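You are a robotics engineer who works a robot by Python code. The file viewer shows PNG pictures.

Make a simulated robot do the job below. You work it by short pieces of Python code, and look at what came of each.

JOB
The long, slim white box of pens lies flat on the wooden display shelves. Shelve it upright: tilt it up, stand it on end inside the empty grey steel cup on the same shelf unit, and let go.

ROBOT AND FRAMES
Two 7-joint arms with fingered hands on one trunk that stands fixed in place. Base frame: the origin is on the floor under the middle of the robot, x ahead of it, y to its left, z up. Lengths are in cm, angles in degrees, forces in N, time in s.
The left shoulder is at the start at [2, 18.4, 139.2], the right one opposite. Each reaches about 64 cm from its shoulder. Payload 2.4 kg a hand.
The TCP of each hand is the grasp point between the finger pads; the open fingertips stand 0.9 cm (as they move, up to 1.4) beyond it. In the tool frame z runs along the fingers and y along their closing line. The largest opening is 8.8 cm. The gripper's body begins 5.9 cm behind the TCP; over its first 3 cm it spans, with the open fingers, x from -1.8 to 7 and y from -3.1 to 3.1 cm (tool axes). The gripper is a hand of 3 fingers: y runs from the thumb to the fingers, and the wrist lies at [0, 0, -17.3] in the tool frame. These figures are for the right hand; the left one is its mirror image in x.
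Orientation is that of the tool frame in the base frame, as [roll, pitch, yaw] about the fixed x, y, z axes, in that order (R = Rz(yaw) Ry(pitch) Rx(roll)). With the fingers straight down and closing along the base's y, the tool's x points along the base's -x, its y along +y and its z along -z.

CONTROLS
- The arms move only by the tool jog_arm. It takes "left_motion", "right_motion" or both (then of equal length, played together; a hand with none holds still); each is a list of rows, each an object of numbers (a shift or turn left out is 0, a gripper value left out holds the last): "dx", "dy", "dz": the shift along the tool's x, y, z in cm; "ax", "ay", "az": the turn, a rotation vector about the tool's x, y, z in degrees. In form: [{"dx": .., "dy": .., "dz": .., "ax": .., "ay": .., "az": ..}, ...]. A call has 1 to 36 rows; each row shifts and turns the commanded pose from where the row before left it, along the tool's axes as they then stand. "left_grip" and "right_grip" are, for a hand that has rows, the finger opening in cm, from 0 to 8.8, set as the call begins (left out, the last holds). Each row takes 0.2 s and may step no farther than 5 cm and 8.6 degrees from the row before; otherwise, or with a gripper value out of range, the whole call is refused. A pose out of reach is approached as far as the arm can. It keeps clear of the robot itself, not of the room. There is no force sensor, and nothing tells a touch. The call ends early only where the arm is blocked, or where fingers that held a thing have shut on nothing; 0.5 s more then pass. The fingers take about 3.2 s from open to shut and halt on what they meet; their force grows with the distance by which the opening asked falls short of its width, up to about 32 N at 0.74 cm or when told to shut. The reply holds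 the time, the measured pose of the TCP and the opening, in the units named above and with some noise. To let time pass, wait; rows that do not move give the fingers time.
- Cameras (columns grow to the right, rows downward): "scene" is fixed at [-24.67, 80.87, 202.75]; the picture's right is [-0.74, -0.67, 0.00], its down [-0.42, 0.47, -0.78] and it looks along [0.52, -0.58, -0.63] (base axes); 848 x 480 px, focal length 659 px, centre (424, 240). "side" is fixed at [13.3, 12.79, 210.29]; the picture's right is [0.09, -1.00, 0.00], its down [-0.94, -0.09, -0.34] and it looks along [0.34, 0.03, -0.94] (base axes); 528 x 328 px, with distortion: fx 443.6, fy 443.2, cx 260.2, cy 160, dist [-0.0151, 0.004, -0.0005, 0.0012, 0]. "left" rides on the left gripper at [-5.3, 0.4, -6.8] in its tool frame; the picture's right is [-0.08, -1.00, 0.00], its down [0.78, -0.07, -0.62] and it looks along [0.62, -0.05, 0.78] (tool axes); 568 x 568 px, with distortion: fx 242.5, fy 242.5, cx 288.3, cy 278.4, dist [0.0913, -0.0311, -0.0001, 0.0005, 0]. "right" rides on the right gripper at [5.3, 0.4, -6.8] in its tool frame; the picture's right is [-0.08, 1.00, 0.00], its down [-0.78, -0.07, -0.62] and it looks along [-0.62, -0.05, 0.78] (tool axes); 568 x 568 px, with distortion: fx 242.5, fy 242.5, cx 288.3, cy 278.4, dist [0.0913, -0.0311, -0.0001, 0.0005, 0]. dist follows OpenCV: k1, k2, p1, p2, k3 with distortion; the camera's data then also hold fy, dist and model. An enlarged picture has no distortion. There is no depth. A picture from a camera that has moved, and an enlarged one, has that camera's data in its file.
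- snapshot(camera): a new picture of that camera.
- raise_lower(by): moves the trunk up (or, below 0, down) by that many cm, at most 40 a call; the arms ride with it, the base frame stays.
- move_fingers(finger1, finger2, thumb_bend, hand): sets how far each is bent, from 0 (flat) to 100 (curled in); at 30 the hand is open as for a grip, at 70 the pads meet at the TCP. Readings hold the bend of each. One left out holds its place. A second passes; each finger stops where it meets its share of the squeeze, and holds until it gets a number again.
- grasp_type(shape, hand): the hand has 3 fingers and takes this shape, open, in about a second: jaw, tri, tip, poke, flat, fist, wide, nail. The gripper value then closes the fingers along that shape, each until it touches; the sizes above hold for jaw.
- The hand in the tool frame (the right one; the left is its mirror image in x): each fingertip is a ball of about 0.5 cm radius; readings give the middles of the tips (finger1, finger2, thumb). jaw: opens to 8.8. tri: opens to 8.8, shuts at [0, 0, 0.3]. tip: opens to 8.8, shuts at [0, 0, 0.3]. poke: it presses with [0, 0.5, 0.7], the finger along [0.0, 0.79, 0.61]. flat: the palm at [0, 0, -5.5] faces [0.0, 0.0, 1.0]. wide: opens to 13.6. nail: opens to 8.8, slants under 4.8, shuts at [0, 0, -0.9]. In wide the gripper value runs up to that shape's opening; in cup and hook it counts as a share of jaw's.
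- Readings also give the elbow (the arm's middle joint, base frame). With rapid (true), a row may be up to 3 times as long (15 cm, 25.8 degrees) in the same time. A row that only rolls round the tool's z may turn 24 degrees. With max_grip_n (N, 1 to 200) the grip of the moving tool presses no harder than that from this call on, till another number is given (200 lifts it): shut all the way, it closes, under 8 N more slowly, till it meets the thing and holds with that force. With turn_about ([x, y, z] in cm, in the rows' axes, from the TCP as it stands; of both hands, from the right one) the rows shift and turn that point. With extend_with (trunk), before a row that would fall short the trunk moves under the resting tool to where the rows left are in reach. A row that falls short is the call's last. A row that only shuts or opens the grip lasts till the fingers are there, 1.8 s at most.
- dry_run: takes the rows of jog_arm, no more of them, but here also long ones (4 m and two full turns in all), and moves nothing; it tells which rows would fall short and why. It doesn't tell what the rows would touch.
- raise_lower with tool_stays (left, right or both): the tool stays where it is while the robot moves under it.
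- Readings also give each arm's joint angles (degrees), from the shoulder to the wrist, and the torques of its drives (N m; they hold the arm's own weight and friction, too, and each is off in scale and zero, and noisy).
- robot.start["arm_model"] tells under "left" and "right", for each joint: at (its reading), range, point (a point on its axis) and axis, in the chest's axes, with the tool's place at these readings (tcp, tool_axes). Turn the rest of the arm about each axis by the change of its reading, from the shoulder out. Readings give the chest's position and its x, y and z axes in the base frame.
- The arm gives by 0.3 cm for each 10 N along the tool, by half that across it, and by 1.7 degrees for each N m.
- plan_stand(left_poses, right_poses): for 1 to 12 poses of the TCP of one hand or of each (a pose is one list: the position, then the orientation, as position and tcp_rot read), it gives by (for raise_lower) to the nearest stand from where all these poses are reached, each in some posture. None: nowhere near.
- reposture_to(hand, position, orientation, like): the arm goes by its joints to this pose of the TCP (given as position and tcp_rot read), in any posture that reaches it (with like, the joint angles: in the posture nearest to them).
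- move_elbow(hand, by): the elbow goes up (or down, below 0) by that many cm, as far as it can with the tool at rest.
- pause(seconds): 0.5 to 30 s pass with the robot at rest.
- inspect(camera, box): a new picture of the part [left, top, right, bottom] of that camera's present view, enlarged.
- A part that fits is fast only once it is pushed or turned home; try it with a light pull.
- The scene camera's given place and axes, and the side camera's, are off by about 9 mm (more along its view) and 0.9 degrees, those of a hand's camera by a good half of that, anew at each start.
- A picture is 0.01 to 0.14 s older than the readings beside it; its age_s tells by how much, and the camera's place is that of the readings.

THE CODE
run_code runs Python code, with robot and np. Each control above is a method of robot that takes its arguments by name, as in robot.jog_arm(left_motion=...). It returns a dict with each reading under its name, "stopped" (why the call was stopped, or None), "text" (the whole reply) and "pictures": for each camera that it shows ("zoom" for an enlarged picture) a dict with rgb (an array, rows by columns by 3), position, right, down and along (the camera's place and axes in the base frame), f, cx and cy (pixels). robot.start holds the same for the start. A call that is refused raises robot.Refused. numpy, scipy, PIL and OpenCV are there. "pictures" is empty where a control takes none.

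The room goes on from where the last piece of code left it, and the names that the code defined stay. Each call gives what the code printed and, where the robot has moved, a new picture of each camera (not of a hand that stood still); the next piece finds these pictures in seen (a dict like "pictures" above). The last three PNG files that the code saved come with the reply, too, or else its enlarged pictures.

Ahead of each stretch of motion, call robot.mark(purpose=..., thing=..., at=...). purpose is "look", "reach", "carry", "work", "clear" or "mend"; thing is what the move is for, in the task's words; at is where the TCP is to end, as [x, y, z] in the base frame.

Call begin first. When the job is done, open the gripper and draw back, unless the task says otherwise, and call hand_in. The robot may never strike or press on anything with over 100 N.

Request:
begin()

```text
The code runs in /workdir/runs/start0.
time: 0.0
left_position: [24.24, 25.71, 144.88]
left_tcp_rot: [180.0, 0.0, 180.0]
left_finger_gap: 8.8
left_shape: jaw
left_bend: [30.0, 30.0, 30.0]
left_fingertips: [[-0.8, 4.89, 0.29], [0.83, 4.91, 0.29], [-0.05, -5.01, 0.34]]
left_joint angles: [169.6, -23.0, -44.2, 102.5, 23.7, -86.5, 44.6]
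left_joint torques: [3.47, 0.6, -0.91, -1.94, 0.0, 0.02, -0.02]
left_elbow: [8.05, 10.92, 161.3]
right_position: [29.26, -25.56, 147.41]
right_tcp_rot: [-180.0, 0.0, -180.0]
right_finger_gap: 8.8
right_shape: jaw
right_bend: [30.0, 30.0, 30.0]
right_fingertips: [[0.81, 4.88, 0.41], [-0.81, 4.9, 0.42], [-0.02, -4.98, 0.36]]
right_joint angles: [167.2, -9.4, -30.2, 82.9, 14.4, -90.5, -118.1]
right_joint torques: [4.17, -0.27, -0.55, -2.11, 0.02, -0.04, 0.0]
right_elbow: [9.65, -15.52, 161.96]
trunk travel left (down, up): [-60.5, 22.5]
chest position: [0.05, 0.07, 139.24]
chest axes: [[1.0, 0.0, -0.0002], [0.0, 1.0, 0.0], [0.0002, 0.0, 1.0]]
at 0 s; pictures: scene, right, left, side
```

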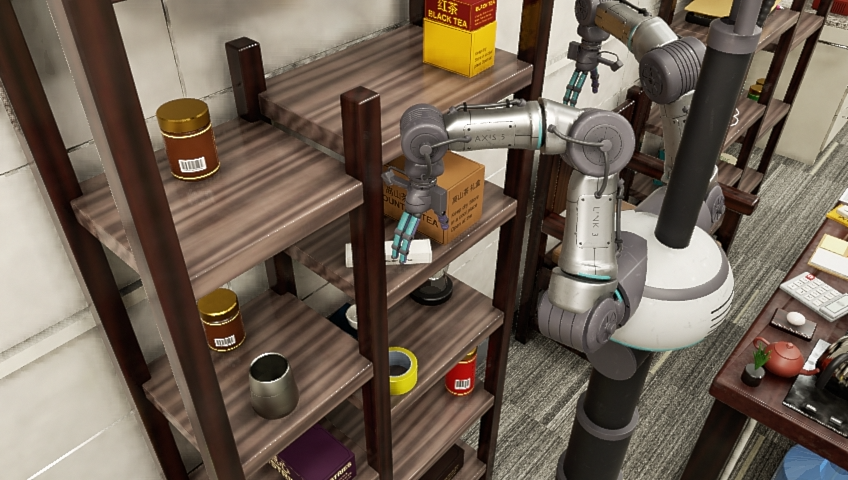

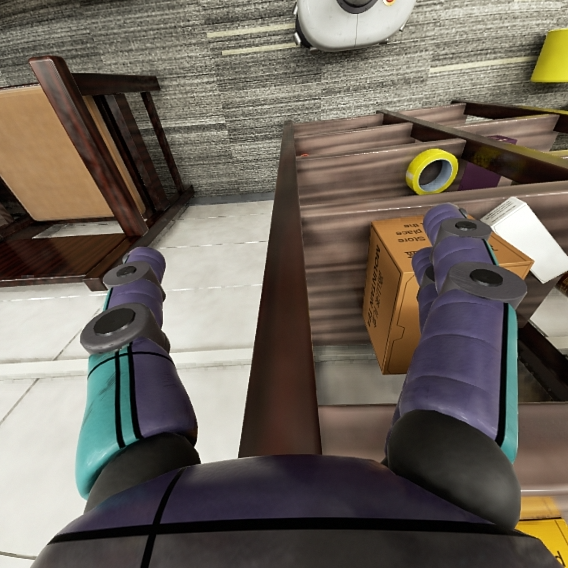

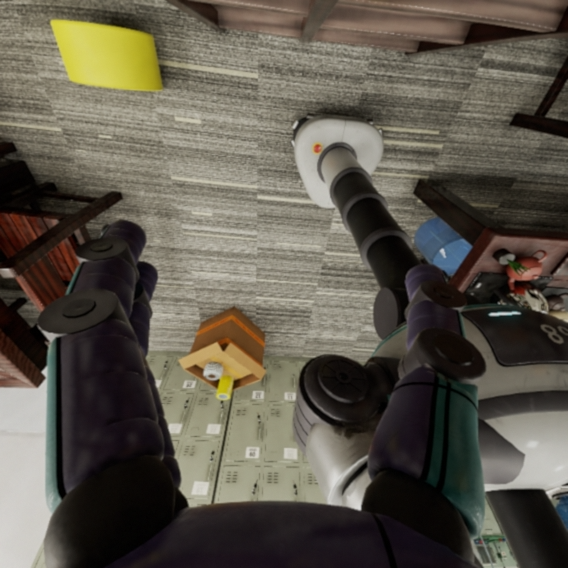

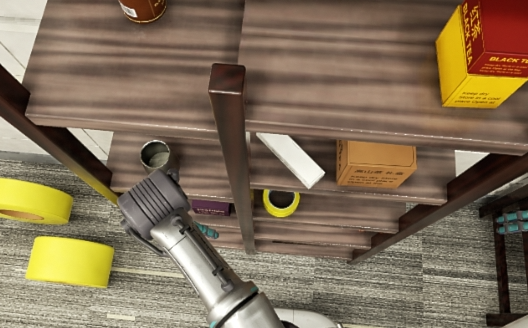

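```python
import json
print(robot.start.keys())
print(json.dumps(robot.start["arm_model"]))
for c,p in robot.start['pictures'].items():
    print(c,{k:v for k,v in p.items() if k!='rgb'})
z1=robot.inspect(camera="scene",box=[320,190,480,310])
z2=robot.inspect(camera="side",box=[230,110,350,210])
z3=robot.inspect(camera="right",box=[448,170,568,310])
```

```text
dict_keys(['stopped', 'text', 'time', 'left_position', 'left_tcp_rot', 'left_finger_gap', 'left_shape', 'left_bend', 'left_fingertips', 'left_joint angles', 'left_joint torques', 'left_elbow', 'right_position', 'right_tcp_rot', 'right_finger_gap', 'right_shape', 'right_bend', 'right_fingertips', 'right_joint angles', 'right_joint torques', 'right_elbow', 'trunk travel left (down, up)', 'chest position', 'chest axes', 'pictures', 'arm_model'])
{"left": {"at": [169.6, -23.01, -44.18, 102.47, 23.72, -86.54, 44.6], "range": [[-66.0, 170.0], [-23.0, 147.0], [-147.0, 147.0], [2.0, 144.0], [-164.0, 164.0], [-115.0, 115.0], [-172.0, 172.0]], "point": [[1.98, 12.32, 0.02], [1.98, 18.43, 0.02], [3.17, 15.63, 6.52], [7.92, 10.77, 22.04], [13.73, 15.15, 24.01], [24.25, 25.82, 23.11], [24.25, 25.82, 17.61]], "axis": [[0.0, -1.0, 0.0], [-0.9836, 0.0, 0.1804], [-0.166, 0.3908, -0.9054], [-0.6349, 0.6602, 0.4014], [-0.7009, -0.7107, 0.0603], [0.712, -0.7022, 0.0002], [-0.0002, 0.0, 1.0]], "slides": [false, false, false, false, false, false, false], "tcp": [24.25, 25.82, 5.8], "tool_axes": [[-1.0, 0.0001, -0.0002], [0.0001, 1.0, 0.0], [0.0002, 0.0, -1.0]]}, "right": {"at": [167.24, -9.43, -30.15, 82.88, 14.43, -90.51, -118.13], "range": [[-66.0, 170.0], [-23.0, 147.0], [-147.0, 147.0], [2.0, 144.0], [-164.0, 164.0], [-115.0, 115.0], [-172.0, 172.0]], "point": [[1.98, -12.32, 0.02], [1.98, -18.43, 0.02], [3.54, -17.25, 6.93], [9.44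, -15.81, 22.75], [15.96, -18.55, 25.35], [29.2, -25.63, 25.5], [29.2, -25.63, 20.0]], "axis": [[0.0, -1.0, 0.0], [0.9753, 0.0, -0.2207], [0.2177, 0.1639, 0.9622], [0.4586, 0.853, -0.2491], [0.8819, -0.4714, 0.0096], [-0.4714, -0.8819, -0.0002], [0.0007, -0.0002, -1.0]], "slides": [false, false, false, false, false, false, false], "tcp": [29.21, -25.63, 8.19], "tool_axes": [[-1.0, 0.0, -0.0007], [0.0, 1.0, -0.0002], [0.0007, -0.0002, -1.0]]}}
scene {'position': array([-24.67,  80.87, 202.75]), 'right': array([-0.7407, -0.6719,  0.    ]), 'down': array([-0.4218,  0.465 , -0.7784]), 'along': array([ 0.523 , -0.5765, -0.6278]), 'f': 659.4, 'cx': 424.0, 'cy': 240.0, 'age_s': 0.097}
right {'position': array([ 23.96, -25.1 , 153.99]), 'right': array([ 0.0856,  0.9963, -0.0017]), 'down': array([ 0.7809, -0.0661,  0.6211]), 'along': array([ 0.6186, -0.0545, -0.7838]), 'f': 242.5, 'cx': 288.3, 'cy': 278.4, 'fy': 242.5, 'dist': array([ 0.0913, -0.0311, -0.0001,  0.0005,  0.    ]), 'model': 'radial', 'age_s': 0.049}
left {'position': array([ 29.6 ,  26.19, 151.66]), 'right': array([ 8.450e-02, -9.964e-01, -2.000e-04]), 'down': array([-0.7806, -0.0663,  0.6216]), 'along': array([-0.6194, -0.0523, -0.7834]), 'f': 242.5, 'cx': 288.3, 'cy': 278.4, 'fy': 242.5, 'dist': array([ 0.0913, -0.0311, -0.0001,  0.0005,  0.    ]), 'model': 'radial', 'age_s': 0.027}
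side {'position': array([ 13.3 ,  12.79, 210.29]), 'right': array([ 0.0917, -0.9958,  0.    ]), 'down': array([-0.9374, -0.0863, -0.3374]), 'along': array([ 0.336 ,  0.0309, -0.9413]), 'f': 443.6, 'cx': 260.2, 'cy': 160.0, 'fy': 443.2, 'dist': array([-0.0151,  0.004 , -0.0005,  0.0012,  0.    ]), 'model': 'radial', 'age_s': 0.071}
at 0 s; pictures: 002_zoom.png, 003_zoom.png, 004_zoom.png
```

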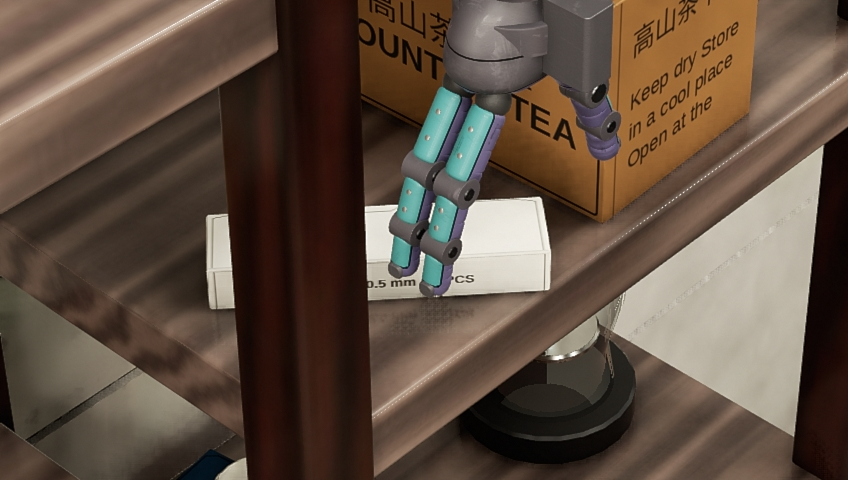

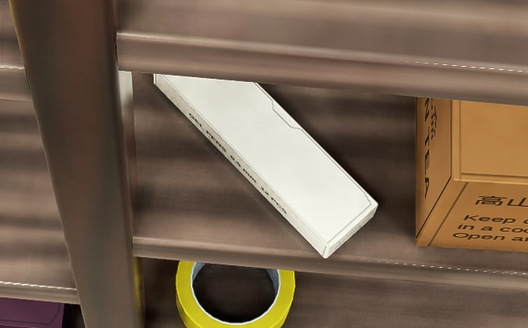

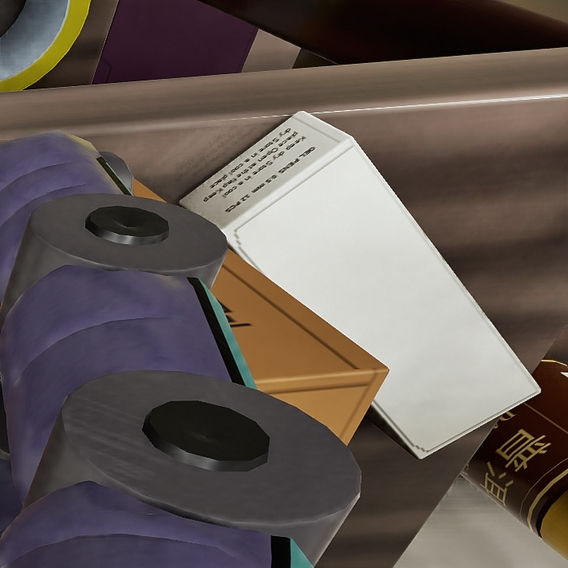

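```python
import cv2
from PIL import Image, ImageDraw
from scipy.spatial.transform import Rotation as Rot
def ray(p,u,v):
    fy=p.get('fy',p['f'])
    if 'dist' in p and p['dist'] is not None:
        K=np.array([[p['f'],0,p['cx']],[0,fy,p['cy']],[0,0,1]])
        x,y=cv2.undistortPoints(np.array([[[u,v]]],float),K,np.array(p['dist']))[0,0]
    else:
        x,y=(u-p['cx'])/p['f'],(v-p['cy'])/fy
    d=np.array(p['along'])+x*np.array(p['right'])+y*np.array(p['down'])
    return np.array(p['position'],float),d/np.linalg.norm(d)
def tri(*obs):
    A=np.zeros((3,3));b=np.zeros(3);rs=[ray(*o) for o in obs]
    for o,d in rs:
        M=np.eye(3)-np.outer(d,d);A+=M;b+=M@o
    X=np.linalg.solve(A,b)
    return X.round(2),[round(float(np.linalg.norm(np.cross(X-o,d))),2) for o,d in rs]
def onz(p,u,v,z):
    o,d=ray(p,u,v);return (o+d*(z-o[2])/d[2]).round(2)
def proj(p,X):
    X=np.atleast_2d(np.array(X,float))-np.array(p['position'])
    c=np.stack([X@np.array(p['right']),X@np.array(p['down']),X@np.array(p['along'])],1)
    K=np.array([[p['f'],0,p['cx']],[0,p.get('fy',p['f']),p['cy']],[0,0,1]])
    d=np.array(p['dist']) if p.get('dist') is not None else np.zeros(5)
    return cv2.projectPoints(c,np.zeros(3),np.zeros(3),K,d)[0][:,0]
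Z1,Z2,Z3=[z['pictures']['zoom'] for z in (z1,z2,z3)]
for Z in (Z1,Z2,Z3): print({k:v for k,v in Z.items() if k!='rgb'})
print('near-left top',tri((Z1,551,252),(Z2,325,248),(Z3,353,139)))
print('near-left bottom',tri((Z1,549,290),(Z2,325,258),(Z3,302,111)))
print('near-right top',tri((Z1,542,197),(Z2,378,204),(Z3,220,232)))
print('far-left top',tri((Z1,206,271),(Z3,541,390)))
print('far-right top',tri((Z1,206,215),(Z3,419,459)))
z4=robot.inspect(camera="scene",box=[210,330,350,435])
z5=robot.inspect(camera="side",box=[105,120,205,200])
z6=robot.inspect(camera="scene",box=[130,160,450,480])
Z4,Z5,Z6=[z['pictures']['zoom'] for z in (z4,z5,z6)]
```

```text
{'position': array([-24.67,  80.87, 202.75]), 'right': array([-0.7407, -0.6719,  0.    ]), 'down': array([-0.4218,  0.465 , -0.7784]), 'along': array([ 0.523 , -0.5765, -0.6278]), 'f': 2637.6, 'cx': 520.0, 'cy': 200.0, 'age_s': 0.097}
{'position': array([ 13.3 ,  12.79, 210.29]), 'right': array([ 0.0917, -0.9958,  0.    ]), 'down': array([-0.9374, -0.0863, -0.3374]), 'along': array([ 0.336 ,  0.0309, -0.9413]), 'f': 1454.3, 'cx': 166.1, 'cy': 164.1, 'age_s': 0.071}
{'position': array([ 23.96, -25.1 , 153.99]), 'right': array([ 0.0856,  0.9963, -0.0017]), 'down': array([ 0.7809, -0.0661,  0.6211]), 'along': array([ 0.6186, -0.0545, -0.7838]), 'f': 1024.4, 'cx': -593.5, 'cy': 438.7, 'age_s': 0.049}
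near-left top (array([ 40.76,   5.81, 119.65]), [0.59, 0.83, 0.46])
near-left bottom (array([ 40.81,   5.7 , 117.12]), [0.69, 0.99, 0.56])
near-right top (array([ 44.09,   2.66, 119.55]), [0.68, 0.99, 0.54])
far-left top (array([ 52.18,  18.93, 119.79]), [0.11, 0.11])
far-right top (array([ 55.55,  15.91, 119.72]), [0.19, 0.19])
at 0 s; pictures: 005_zoom.png, 006_zoom.png, 007_zoom.png
```

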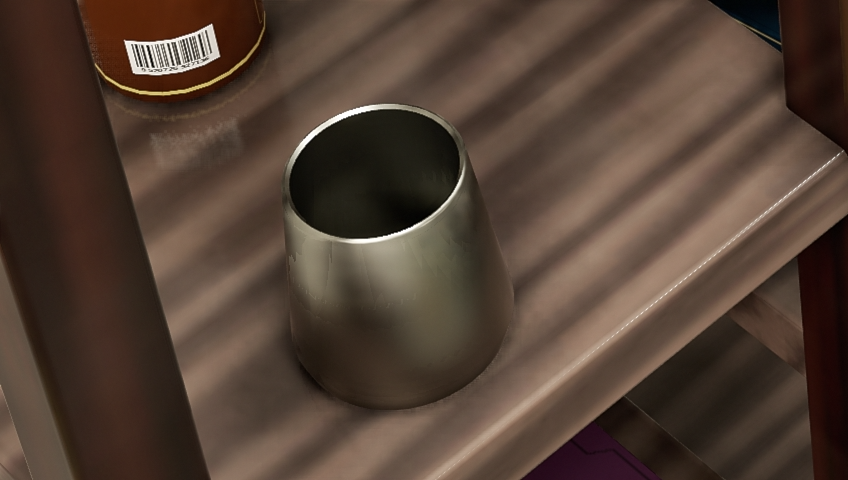

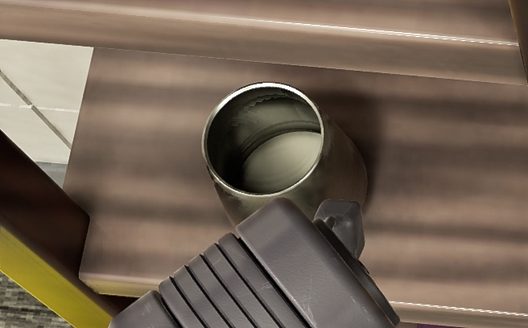

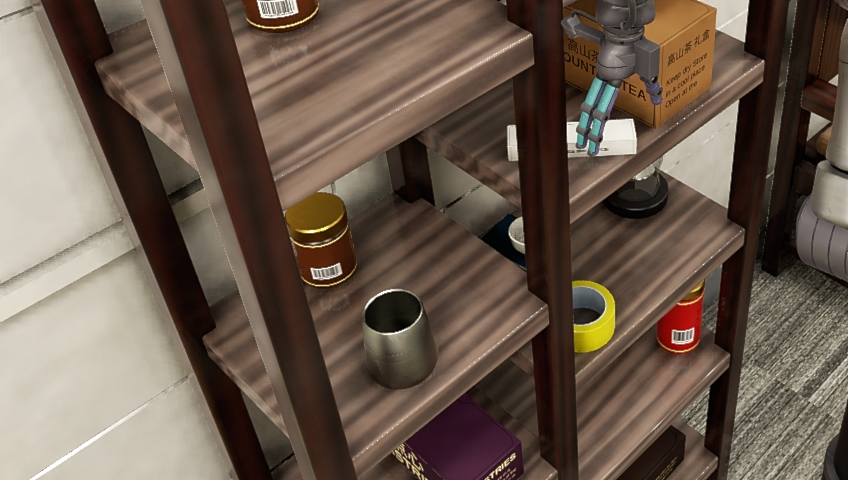

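```python
S=robot.start['pictures']
print('cup rim',tri((Z4,374,173),(Z5,264,140)))
zc=tri((Z4,374,173),(Z5,264,140))[0][2]
for Z,pts in ((Z4,[(284,185),(466,160),(385,104),(362,243),(289,185),(460,160)]),(Z5,[(202,142),(326,138),(265,82),(264,198),(207,142),(321,138)])):
    print([onz(Z,u,v,zc) for u,v in pts])
z7=robot.inspect(camera="scene",box=[320,70,420,230])
z8=robot.inspect(camera="side",box=[180,50,300,230])
z9=robot.inspect(camera="side",box=[0,60,180,230])
Z7,Z8,Z9=[z['pictures']['zoom'] for z in (z7,z8,z9)]
```

```text
cup rim (array([ 48.44,  41.67, 109.96]), [0.18, 0.18])
[array([ 50.78,  44.49, 109.96]), array([ 46.47,  38.87, 109.96]), array([ 51.21,  39.22, 109.96]), array([ 46.18,  44.19, 109.96]), array([ 50.63,  44.35, 109.96]), array([ 46.65,  39.03, 109.96])]
[array([ 47.81,  45.19, 109.96]), array([ 48.73,  37.94, 109.96]), array([ 51.93,  42.14, 109.96]), array([ 44.7 ,  40.95, 109.96]), array([ 47.84,  44.89, 109.96]), array([ 48.7 ,  38.24, 109.96])]
at 0 s; pictures: 008_zoom.png, 009_zoom.png, 010_zoom.png
```

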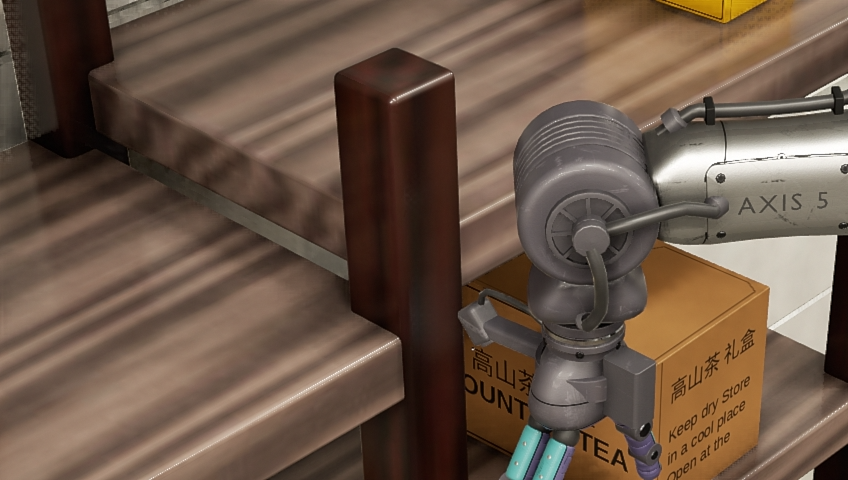

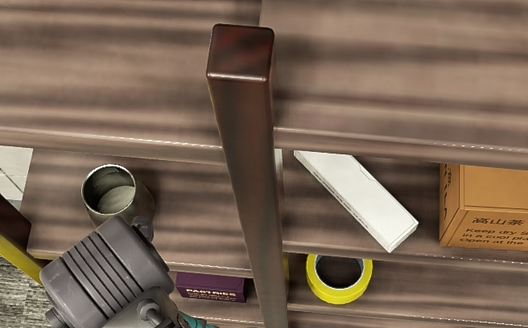

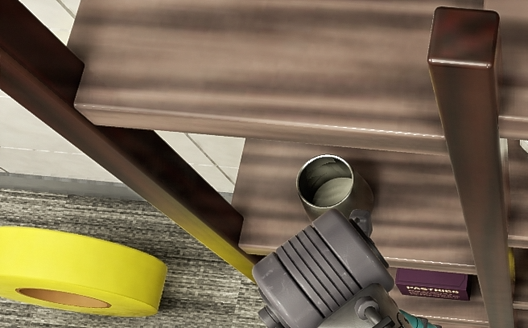

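```python
print('post top front-left',tri((Z7,392,101),(Z8,207,76)))
print('post top front-right',tri((Z7,454,72),(Z8,270,81)))
print('post top back-left',tri((Z7,334,74),(Z8,213,24)))
print('post top back-right',tri((Z7,396,47),(Z8,275,28)))
def onx(p,u,v,x):
    o,d=ray(p,u,v);return (o+d*(x-o[0])/d[0]).round(2)
print('left upper board corner at post', tri((Z7,400,340),(Z8,222,148)))
print('left upper board lower edge', tri((Z7,403,398),(Z8,226,165)))
print('cup board corner', tri((Z4,843,152),(Z8,252,270)))
for x in (39,40,41):
  print(x)
  print(' upper-left board',onx(Z7,400,340,x),onx(Z7,403,398,x),onx(Z6,275,180,x),onx(Z8,222,148,x),onx(Z9,77,106,x),onx(Z9,95,124,x))
  print(' cup board',onx(Z4,843,152,x),onx(Z4,440,478,x),onx(Z8,252,270,x),onx(Z5,80,275,x))
  print(' box board',onx(Z1,372,420,x),onx(Z1,715,177,x),onx(Z2,135,240,x),onx(Z2,528,275,x),onx(Z3,568,97,x),onx(Z3,200,120,x))
  print(' upper-right board',onx(Z7,462,228,x),onx(Z7,463,285,x),onx(Z2,118,38,x),onx(Z2,118,71,x))
for z in (116.5,117.1):
  print('carton',onz(Z1,606,221,z),onz(Z1,750,112,z),onz(Z1,362,103,z),onz(Z2,416,245,z))
print('carton top',tri((Z2,454,180),(S['scene'],448,191)))
```

```text
post top front-left (array([ 41.17,  22.29, 157.67]), [0.07, 0.07])
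post top front-right (array([ 41.41,  17.71, 157.41]), [0.15, 0.15])
post top back-left (array([ 45.42,  22.35, 157.76]), [0.03, 0.03])
post top back-right (array([ 45.76,  17.74, 157.43]), [0.02, 0.02])
left upper board corner at post (array([ 41.52,  22.53, 143.62]), [0.09, 0.09])
left upper board lower edge (array([ 41.51,  22.54, 139.8 ]), [0.16, 0.16])
cup board corner (array([42.11, 22.52, 99.54]), [0.35, 0.35])
39
 upper-left board [ 39.    24.85 145.96] [ 39.    24.93 142.36] [ 39.    54.84 146.16] [ 39.    21.65 149.4 ] [ 39.    50.82 149.48] [ 39.    51.08 145.99]
 cup board [ 39.    25.65 104.86] [ 39.    46.98 104.62] [ 39.    21.4  110.44] [ 39.    50.51 110.41]
 box board [ 39.    20.73 119.43] [ 39.    -4.16 118.96] [ 39.    17.09 123.86] [ 39.   -7.2 123.8] [ 39.    11.15 121.18] [3.900e+01 1.000e-02 1.207e+02]
 upper-right board [ 39.    20.12 150.48] [ 39.    20.24 147.1 ] [ 39.    17.21 153.71] [ 39.    17.33 150.14]
40
 upper-left board [ 40.    23.97 145.07] [ 40.    24.05 141.41] [ 40.    54.43 145.27] [ 40.    21.99 147.03] [ 40.    52.3  147.11] [ 40.    52.57 143.49]
 cup board [ 40.    24.78 103.32] [ 40.    46.45 103.08] [ 40.    21.74 106.55] [ 40.    51.98 106.52]
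 box board [ 40.    19.79 118.13] [ 40.    -5.49 117.65] [ 40.    17.26 120.49] [ 40.    -7.98 120.43] [ 40.    13.56 119.  ] [ 40.     1.68 118.48]
 upper-right board [ 40.    19.17 149.66] [ 40.    19.28 146.23] [ 40.    17.39 151.5 ] [ 40.   17.5 147.8]
41
 upper-left board [ 41.    23.1  144.18] [ 41.    23.17 140.46] [ 41.    54.02 144.39] [ 41.    22.34 144.66] [ 41.    53.78 144.74] [ 41.    54.05 140.99]
 cup board [ 41.    23.91 101.79] [ 41.    45.92 101.54] [ 41.    22.07 102.67] [ 41.    53.44 102.63]
 box board [ 41.    18.84 116.82] [ 41.    -6.83 116.33] [ 41.    17.42 117.13] [ 41.    -8.75 117.07] [ 41.    15.97 116.82] [ 41.     3.35 116.27]
 upper-right board [ 41.    18.21 148.84] [ 41.    18.33 145.36] [ 41.    17.56 149.3 ] [ 41.    17.68 145.46]
carton [ 4.274e+01 -3.000e-02  1.165e+02] [ 43.04 -12.37 116.5 ] [ 59.23   1.22 116.5 ] [ 42.57  -1.38 116.5 ]
carton [ 42.27   0.53 117.1 ] [ 42.57 -11.72 117.1 ] [ 58.65   1.77 117.1 ] [ 42.38  -1.29 117.1 ]
carton top (array([ 43.19,  -1.43, 129.02]), [0.35, 0.35])
at 0 s; pictures: none, as the robot has not moved
```

```python
AM=robot.start['arm_model']['left']
q0=np.array(AM['at']);rng=np.array(AM['range']);PT=np.array(AM['point']);AX=np.array(AM['axis']);AX/=np.linalg.norm(AX,axis=1)[:,None]
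TA=np.array(AM['tool_axes']).T
def fk(q,ch):
    R=np.eye(3);t=np.zeros(3);P=[];A=[]
    for i in range(7):
        P.append(R@PT[i]+t+ch);A.append(R@AX[i])
        Ri=Rot.from_rotvec(AX[i]*np.radians(q[i]-q0[i])).as_matrix()
        t=t+R@(PT[i]-Ri@PT[i]);R=R@Ri
    return R@np.array(AM['tcp'])+t+ch,R@TA,np.array(P),np.array(A)
def ik(q,p,Rg,ch,n=60,k=0.02):
    q=q.copy();mid=rng.mean(1);half=(rng[:,1]-rng[:,0])/2
    for it in range(n):
        x,R,P,A=fk(q,ch)
        e=np.r_[p-x,20*Rot.from_matrix(Rg@R.T).as_rotvec()]
        J=np.r_[np.cross(A,x-P).T,20*A.T]
        Ji=J.T@np.linalg.inv(J@J.T+0.5*np.eye(6))
        dq=Ji@e
        if it<10: dq+=(np.eye(7)-Ji@J)@(-k*((q-mid)/half)**3)
        q=np.clip(q+np.degrees(np.clip(dq,-.15,.15)),rng[:,0],rng[:,1])
    return q,np.linalg.norm(e)
def Rof(rpy): return Rot.from_euler('xyz',rpy,degrees=True).as_matrix()
def rpy(R): return Rot.from_matrix(R).as_euler('xyz',degrees=True).round(2)
Zv=np.array([0,0,1.])
def Rgrasp(yaw,th):
    u=np.array([np.cos(np.radians(yaw)),np.sin(np.radians(yaw)),0]);c,s=np.cos(np.radians(th)),np.sin(np.radians(th))
    z=c*u-s*Zv;x=s*u+c*Zv
    return np.stack([x,np.cross(z,x),z],1)
def Rplace(yaw,th):
    f=np.array([np.cos(np.radians(yaw)),np.sin(np.radians(yaw)),0]);c,s=np.cos(np.radians(th)),np.sin(np.radians(th))
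    z=-c*Zv+s*f;x=-s*Zv-c*f
    return np.stack([x,np.cross(z,x),z],1)
def seg(p0,R0,p1,R1,step=3.,ang=8.,n=None):
    p0=np.array(p0,float);p1=np.array(p1,float)
    rv=Rot.from_matrix(R0.T@R1).as_rotvec()
    if n is None: n=int(max(1,np.ceil(np.linalg.norm(p1-p0)/step),np.ceil(np.degrees(np.linalg.norm(rv))/ang)))
    return [(p0+(p1-p0)*i/n,R0@Rot.from_rotvec(rv*i/n).as_matrix()) for i in range(1,n+1)]
def rows(p,R,poses):
    out=[]
    for p1,R1 in poses:
        d=R.T@(p1-p);a=np.degrees(Rot.from_matrix(R.T@R1).as_rotvec())
        out.append(dict(zip(('dx','dy','dz','ax','ay','az'),[float(round(v,4)) for v in np.r_[d,a]])));p,R=p1,R1
    return out
R0=Rof(robot.start['left_tcp_rot']);p0=np.array(robot.start['left_position'])
TH=72
for dz in (-8,-16):
  for yp in (0,30):
    ch=np.array([0.05,0.07,139.24+dz]);q=q0.copy()
    way=[(p0+[0,0,dz],R0),([35,8,126],Rgrasp(49,TH)),([45.4,7.7,123],Rgrasp(49,TH)),([45.4,7.7,118.6],Rgrasp(49,TH)),([44,6.5,123],Rgrasp(49,TH)),([29,6,126],Rgrasp(49,TH)),([35,36,126],Rplace(yp,TH)),([48.4,41.7,125],Rplace(yp,TH)),([48.4,41.7,113.5],Rplace(yp,TH))]
    print('dz',dz,'yaw',yp)
    for a,b in zip(way,way[1:]):
        mx=0;me=0
        for p,R in seg(*a,*b):
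            qn,e=ik(q,p,R,ch);mx=max(mx,abs(qn-q).max());me=max(me,e);q=qn
        P=fk(q,ch)[2]
        print(b[0],q.round(0),'elb',P[3].round(0),'wr',P[5].round(0),round(mx),round(me,2))
r=robot.dry_run(left_motion=rows(p0,R0,seg(p0,R0,[35,8,142],Rgrasp(49,TH))))
print(r)
```

```text
dz -8 yaw 0
[35, 8, 126] [156. -10.  25.  96. -23. -56.  -2.] elb [ 14.  13. 152.] wr [ 31.   4. 142.] 5 1.53
[45.4, 7.7, 123] [127. -11.  24.  54. -32. -70.  -8.] elb [ 22.  13. 143.] wr [ 42.   4. 139.] 14 0.0
[45.4, 7.7, 118.6] [123. -10.  24.  58. -36. -63.  -4.] elb [ 23.  13. 142.] wr [ 42.   4. 135.] 4 0.0
[44, 6.5, 123] [129. -10.  29.  60. -37. -69.  -3.] elb [ 22.  13. 144.] wr [ 40.   2. 139.] 3 0.0
[29, 6, 126] [157.   2.  45. 110. -41. -63.  24.] elb [ 13.  18. 153.] wr [ 25.   2. 142.] 12 0.0
[35, 36, 126] [ 142.  115.   52.  131. -128.  -44.  119.] elb [ -2.  41. 124.] wr [ 19.  36. 131.] 12 0.02
[48.4, 41.7, 125] [ 127.   73.   39.   83. -121.   -6.  134.] elb [ 10.  41. 135.] wr [ 32.  42. 130.] 11 0.0
[48.4, 41.7, 113.5] [  50.   70.  115.   74. -153.   -3.  145.] elb [ 11.  40. 125.] wr [ 32.  42. 119.] 22 0.0
dz -8 yaw 30
[35, 8, 126] [156. -10.  25.  96. -23. -56.  -2.] elb [ 14.  13. 152.] wr [ 31.   4. 142.] 5 1.53
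[45.4, 7.7, 123] [127. -11.  24.  54. -32. -70.  -8.] elb [ 22.  13. 143.] wr [ 42.   4. 139.] 14 0.0
[45.4, 7.7, 118.6] [123. -10.  24.  58. -36. -63.  -4.] elb [ 23.  13. 142.] wr [ 42.   4. 135.] 4 0.0
[44, 6.5, 123] [129. -10.  29.  60. -37. -69.  -3.] elb [ 22.  13. 144.] wr [ 40.   2. 139.] 3 0.0
[29, 6, 126] [157.   2.  45. 110. -41. -63.  24.] elb [ 13.  18. 153.] wr [ 25.   2. 142.] 12 0.0
[35, 36, 126] [ 142.   92.   39.  140. -162.  -79.  172.] elb [  4.  42. 131.] wr [ 21.  28. 131.] 13 2.47
[48.4, 41.7, 125] [  90.   69.   88.   93. -160.  -55.  170.] elb [ 13.  40. 131.] wr [ 34.  33. 130.] 23 1.73
[48.4, 41.7, 113.5] [  46.   61.  124.   87. -164.  -50.  172.] elb [ 13.  38. 123.] wr [ 34.  33. 119.] 13 7.18
dz -16 yaw 0
[35, 8, 126] [162. -10.  23.  83. -16. -73. -12.] elb [ 11.  13. 145.] wr [ 31.   4. 142.] 5 1.82
[45.4, 7.7, 123] [128. -14.  22.  34. -26. -88. -18.] elb [ 22.  12. 136.] wr [ 42.   4. 139.] 19 0.0
[45.4, 7.7, 118.6] [129. -12.  23.  48. -29. -77. -12.] elb [ 22.  13. 136.] wr [ 42.   4. 135.] 8 0.0
[44, 6.5, 123] [133. -13.  27.  43. -29. -85. -13.] elb [ 21.  12. 137.] wr [ 40.   2. 139.] 5 0.0
[29, 6, 126] [164.   3.  45.  97. -32. -77.  11.] elb [ 10.  18. 146.] wr [ 25.   2. 142.] 15 0.0
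[35, 36, 126] [ 140.  104.   70.  127. -113.  -54.  119.] elb [  0.  42. 120.] wr [ 19.  36. 131.] 8 0.0
[48.4, 41.7, 125] [124.  74.  63.  80. -93. -26. 101.] elb [ 10.  41. 127.] wr [ 32.  42. 130.] 11 0.0
[48.4, 41.7, 113.5] [  95.   76.   73.   82. -127.   -8.  131.] elb [ 10.  41. 123.] wr [ 32.  42. 119.] 14 0.0
dz -16 yaw 30
[35, 8, 126] [162. -10.  23.  83. -16. -73. -12.] elb [ 11.  13. 145.] wr [ 31.   4. 142.] 5 1.82
[45.4, 7.7, 123] [128. -14.  22.  34. -26. -88. -18.] elb [ 22.  12. 136.] wr [ 42.   4. 139.] 19 0.0
[45.4, 7.7, 118.6] [129. -12.  23.  48. -29. -77. -12.] elb [ 22.  13. 136.] wr [ 42.   4. 135.] 8 0.0
[44, 6.5, 123] [133. -13.  27.  43. -29. -85. -13.] elb [ 21.  12. 137.] wr [ 40.   2. 139.] 5 0.0
[29, 6, 126] [164.   3.  45.  97. -32. -77.  11.] elb [ 10.  18. 146.] wr [ 25.   2. 142.] 15 0.0
[35, 36, 126] [ 136.   88.   66.  135. -142.  -85.  163.] elb [  5.  42. 125.] wr [ 21.  28. 131.] 9 0.0
[48.4, 41.7, 125] [ 119.   66.   68.   90. -144.  -56.  162.] elb [ 13.  39. 128.] wr [ 34.  33. 130.] 11 0.0
[48.4, 41.7, 113.5] [  76.   69.   98.   92. -164.  -54.  172.] elb [ 13.  40. 121.] wr [ 34.  33. 119.] 17 0.97
{'stopped': None, 'text': 'left hand would fall short: row 2, 5 (row 2: joint 1, 2 at its end (1 is at the shoulder); short by 1.3 cm and 8.0 degrees; another posture of the arm reaches the last pose; with extend_with the robot looks for a place from which the rows are in reach)\nleft fingertips at the last pose, as now bent (base frame): [[38.3, 4.4, 141.5], [39.3, 5.5, 142.0], [31.3, 11.5, 141.8]]', 'left hand would fall short': 'row 2, 5 (row 2: joint 1, 2 at its end (1 is at the shoulder); short by 1.3 cm and 8.0 degrees; another posture of the arm reaches the last pose; with extend_with the robot looks for a place from which the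 rows are in reach)', 'left fingertips at the last pose, as now bent (base frame)': [[38.3, 4.4, 141.5], [39.3, 5.5, 142.0], [31.3, 11.5, 141.8]], 'pictures': {}}
at 0 s; pictures: scene, side
```

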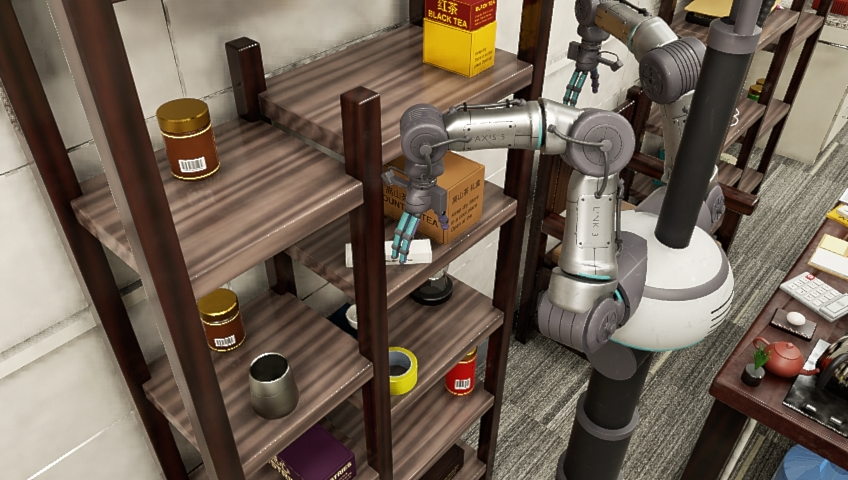

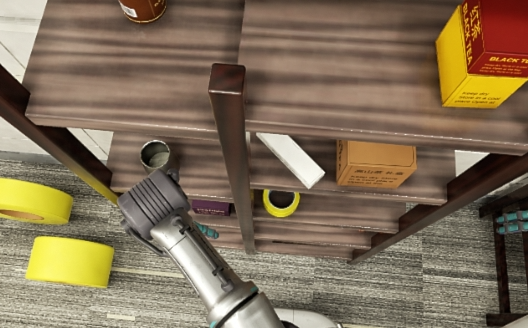

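```python
from scipy.special import comb
def bez(cp,Ra,Rb,n,f=lambda t:t):
    cp=np.array(cp,float);m=len(cp)-1;rv=Rot.from_matrix(Ra.T@Rb).as_rotvec();out=[]
    for i in range(1,n+1):
        t=i/n;p=sum(comb(m,k)*t**k*(1-t)**(m-k)*cp[k] for k in range(m+1))
        out.append((p,Ra@Rot.from_rotvec(rv*f(t)).as_matrix()))
    return out
TH=68
for dz in (-14,):
  for c in ([31,24,127],[33,26,126],[30,22,124]):
    off=np.array([0,0,-dz])
    ps=bez([p0,c+off,[34,8.5,123]+off],R0,Rgrasp(49,TH),17)
    r=robot.dry_run(left_motion=rows(p0,R0,ps));print(c,r['text'])
    ps+=seg(*ps[-1],[45.4,7.7,122]+off,ps[-1][1]);ps+=seg(*ps[-1],[45.4,7.7,118.6]+off,ps[-1][1])
    r=robot.dry_run(left_motion=rows(p0,R0,ps));print(c,r['text'])
```

```text
[31, 24, 127] every row is in reach
left fingertips at the last pose, as now bent (base frame): [[37.3, 4.9, 136.5], [38.3, 6.1, 137.1], [30.4, 12.0, 136.8]]
[31, 24, 127] every row is in reach
left fingertips at the last pose, as now bent (base frame): [[48.7, 4.1, 132.1], [49.7, 5.3, 132.7], [41.8, 11.2, 132.4]]
[33, 26, 126] every row is in reach
left fingertips at the last pose, as now bent (base frame): [[37.3, 4.9, 136.5], [38.3, 6.0, 137.1], [30.4, 12.0, 136.8]]
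[33, 26, 126] every row is in reach
left fingertips at the last pose, as now bent (base frame): [[48.7, 4.1, 132.1], [49.7, 5.2, 132.7], [41.8, 11.2, 132.4]]
[30, 22, 124] left hand would fall short: row 10 (row 10: joint 1, 2 at its end (1 is at the shoulder); short by 1.2 cm and 8.0 degrees; another posture of the arm reaches the last pose; with extend_with the robot looks for a place from which the rows are in reach)
left fingertips at the last pose, as now bent (base frame): [[37.3, 4.9, 136.5], [38.3, 6.0, 137.1], [30.3, 12.0, 136.8]]
[30, 22, 124] left hand would fall short: row 10 (row 10: joint 1, 2 at its end (1 is at the shoulder); short by 1.2 cm and 8.0 degrees; another posture of the arm reaches the last pose; with extend_with the robot looks for a place from which the rows are in reach)
left fingertips at the last pose, as now bent (base frame): [[48.7, 4.1, 132.1], [49.7, 5.2, 132.7], [41.7, 11.2, 132.4]]
at 0 s; pictures: scene, side
```

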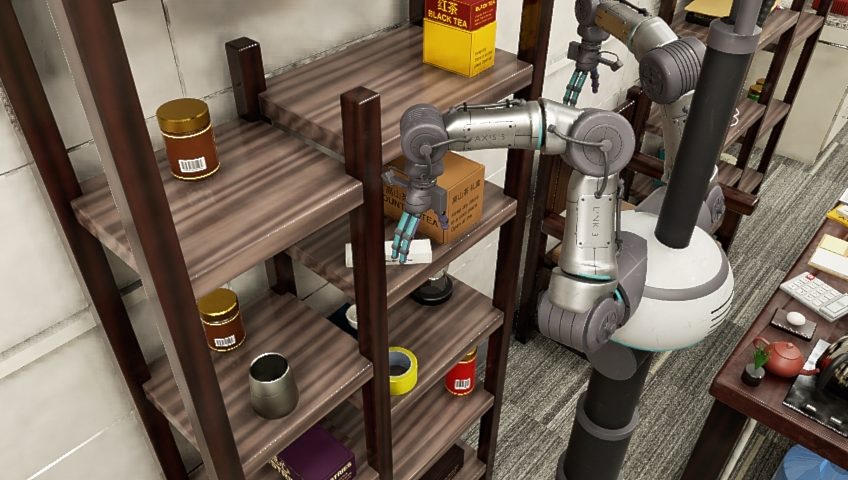

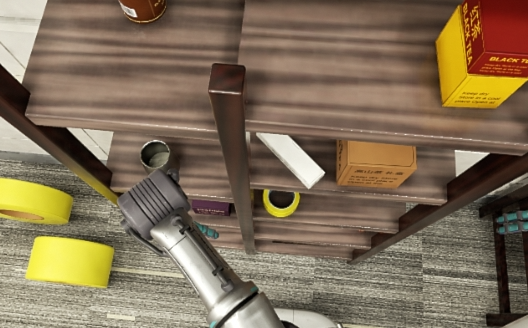

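```python
def show(r):
    print(r['stopped'],{k:r[k] for k in r if k.startswith('left') and k!='left_shape'},r.get('chest position'),r.get('time'))
robot.mark(purpose="reach",thing="white box of pens",at=[34,8.5,123])
r=robot.raise_lower(by=-14);show(r)
ZR=robot.inspect(camera="right",box=[428,230,568,400])['pictures']['zoom']
cp=np.array(r['left_position']);cR=Rof(r['left_tcp_rot'])
ps=bez([cp,[32,25,126.5],[34,8.5,123]],cR,Rgrasp(49,TH),17)
rw=rows(cp,cR,ps)
d=robot.dry_run(left_motion=rw);print(d['text'])
if 'every row' in d['text']:
    r=robot.jog_arm(left_motion=rw,left_grip=7.2);show(r);cp,cR=ps[-1]
```

```text
None {'left_position': [24.22, 25.78, 131.04], 'left_tcp_rot': [180.0, 0.0, 180.0], 'left_finger_gap': 8.8, 'left_bend': [30.0, 30.0, 30.0], 'left_fingertips': [[-0.8, 4.89, 0.29], [0.83, 4.91, 0.29], [-0.05, -5.01, 0.34]], 'left_joint angles': [169.7, -23.0, -44.1, 102.4, 23.7, -86.7, 44.7], 'left_joint torques': [3.01, 0.16, -0.65, -1.78, 0.07, 0.08, -0.05], 'left_elbow': [7.68, 10.62, 147.15]} [-0.0, 0.02, 125.19] 2.3
every row is in reach
left fingertips at the last pose, as now bent (base frame): [[37.3, 4.8, 122.3], [38.3, 6.0, 122.9], [30.4, 11.9, 122.6]]
None {'left_position': [34.24, 8.29, 122.97], 'left_tcp_rot': [179.8, -22.0, 49.0], 'left_finger_gap': 7.09, 'left_bend': [38.0, 38.0, 38.0], 'left_fingertips': [[-0.72, 4.11, 0.36], [0.81, 4.08, 0.4], [-0.05, -4.15, 0.35]], 'left_joint angles': [161.2, -8.2, 27.7, 96.6, -26.8, -60.7, 0.5], 'left_joint torques': [5.05, 1.92, 0.25, -2.06, -0.01, 0.03, 0.0], 'left_elbow': [11.78, 13.7, 146.73], "left joints allow a turn about the tool's z of": [200.0, -190.0]} [0.01, 0.0, 125.18] 6.2
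at 6 s; pictures: scene, right, left, side, 021_zoom.png
```

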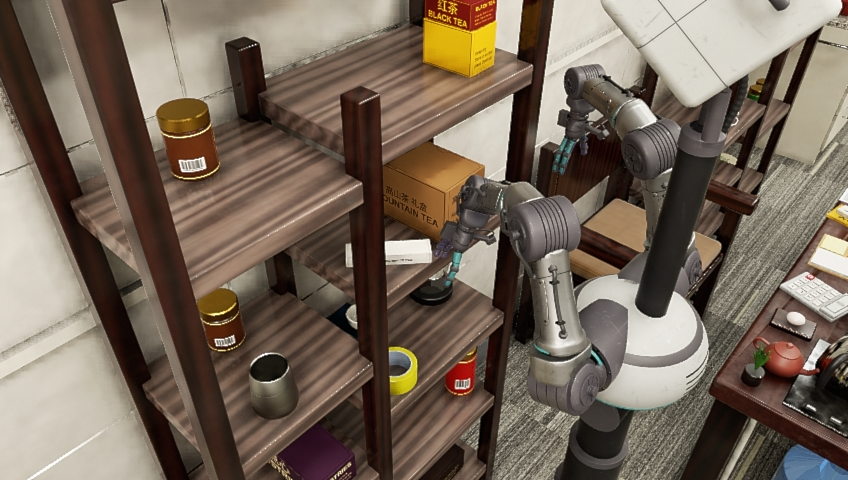

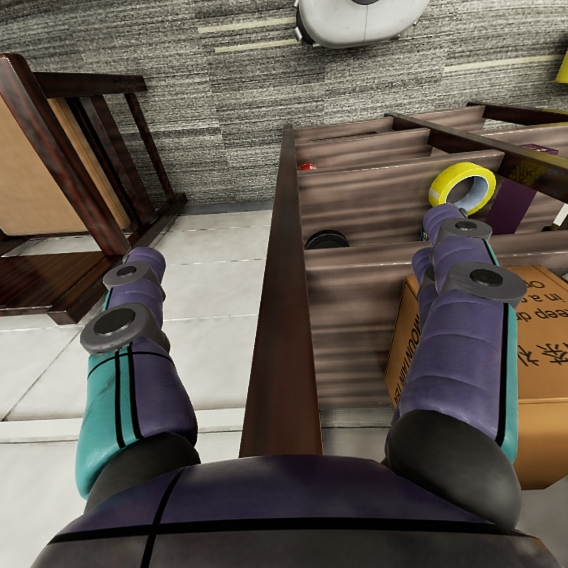

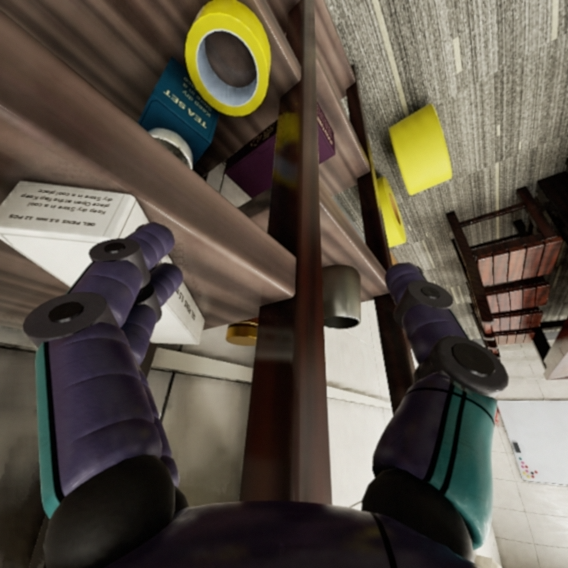

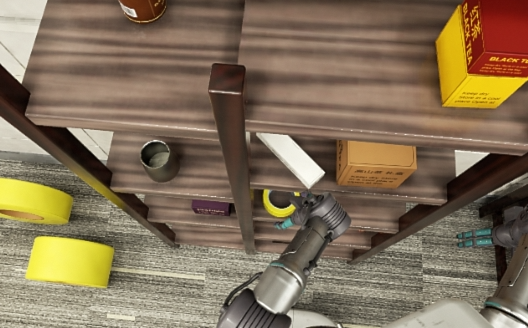

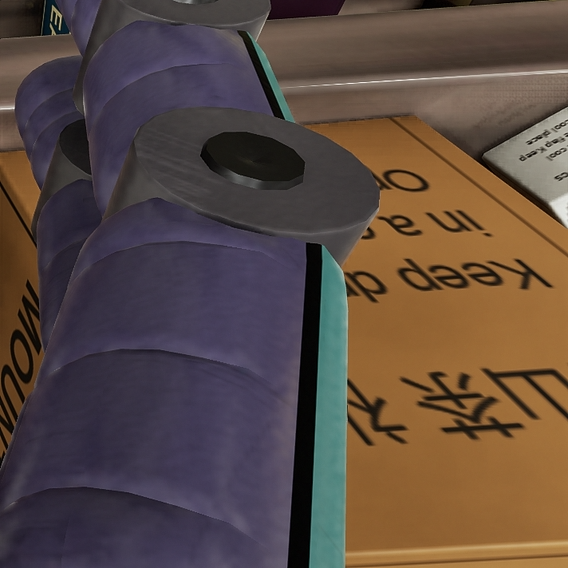

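```python
L1=robot.inspect(camera="left",box=[0,150,220,370])['pictures']['zoom']
L2=robot.inspect(camera="left",box=[290,245,390,345])['pictures']['zoom']
Z10=robot.inspect(camera="scene",box=[380,200,520,300])['pictures']['zoom']
B={'nlt':[40.76,5.81,119.65],'nlb':[40.81,5.7,117.12],'nrt':[44.09,2.66,119.55],'flt':[52.18,18.93,119.79],'frt':[55.55,15.91,119.72]}
for k in B: print(k,proj(L1,B[k]).round())
print(proj(L2,[48.44,41.67,109.96]))
print({k:v for k,v in L1.items() if k!='rgb'})
Rm=Rof(r['left_tcp_rot']);print(proj(Z10,np.array(r['left_position'])+np.array(r['left_fingertips'])@Rm.T))
```

```text
nlt [[383. 214.]]
nlb [[413. 117.]]
nrt [[123. 184.]]
flt [[543. 484.]]
frt [[434. 476.]]
[[266.15016881 385.03496601]]
{'position': array([ 29.73,   2.32, 127.29]), 'right': array([-0.8027,  0.5954, -0.0333]), 'down': array([0.2724, 0.4157, 0.8678]), 'along': array([ 0.5305,  0.6876, -0.4958]), 'f': 640.6, 'cx': 729.8, 'cy': 330.2, 'age_s': 0.039}
[[428.98050837 226.0554419 ]
 [393.77061948 218.83972254]
 [445.4384812  360.46114565]]
at 6 s; pictures: 025_zoom.png, 026_zoom.png, 027_zoom.png
```

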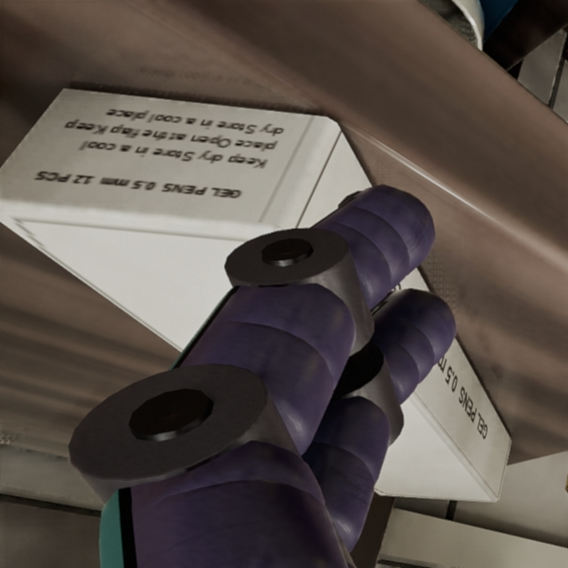

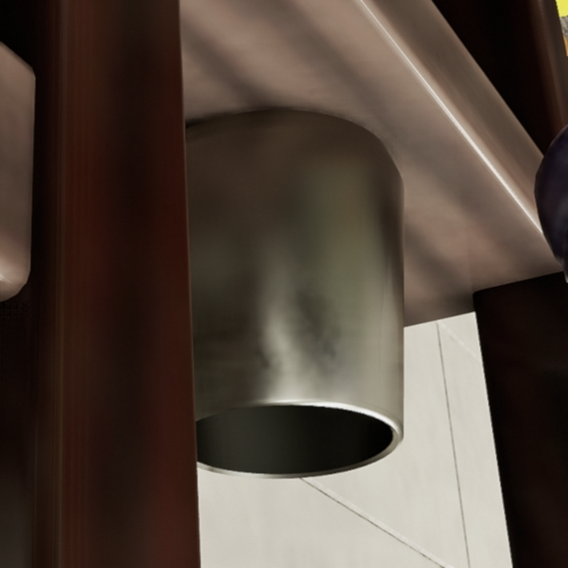

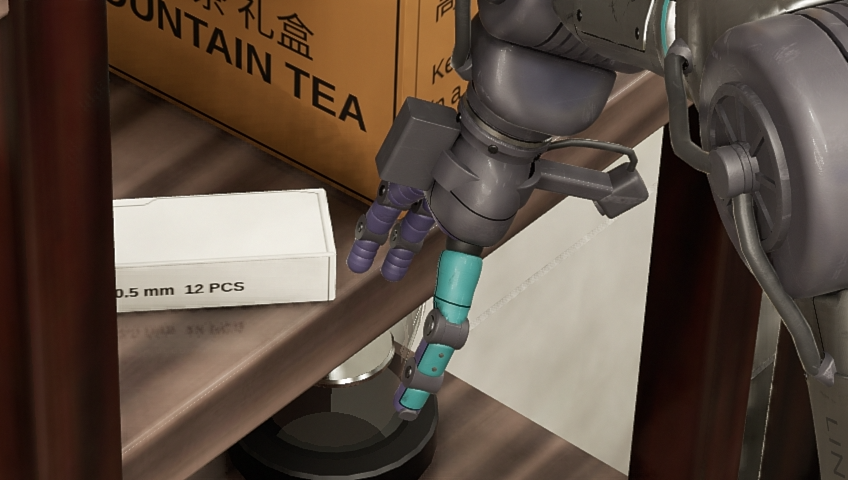

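```python
Z11=robot.inspect(camera="side",box=[255,170,345,240])['pictures']['zoom']
Z12=robot.inspect(camera="side",box=[438,205,528,275])['pictures']['zoom']
Z13=robot.inspect(camera="scene",box=[520,110,640,190])['pictures']['zoom']
def tips(r,h): return np.array(r[h+'_position'])+np.array(r[h+'_fingertips'])@Rof(r[h+'_tcp_rot']).T
r1=r
print(proj(Z11,tips(r,'left')),proj(Z12,tips(r,'right')),proj(Z13,tips(r,'right')))
```

```text
[[301.19460906 139.29417238]
 [278.30378244 113.49142271]
 [155.94056377 257.81125574]] [[182.59719299 186.47704303]
 [179.33209032 143.17742446]
 [449.54159751 188.3595213 ]] [[367.31928699 312.11656988]
 [325.0088535  294.99747337]
 [502.60176354 188.54709214]]
at 6 s; pictures: 028_zoom.png, 029_zoom.png, 030_zoom.png
```

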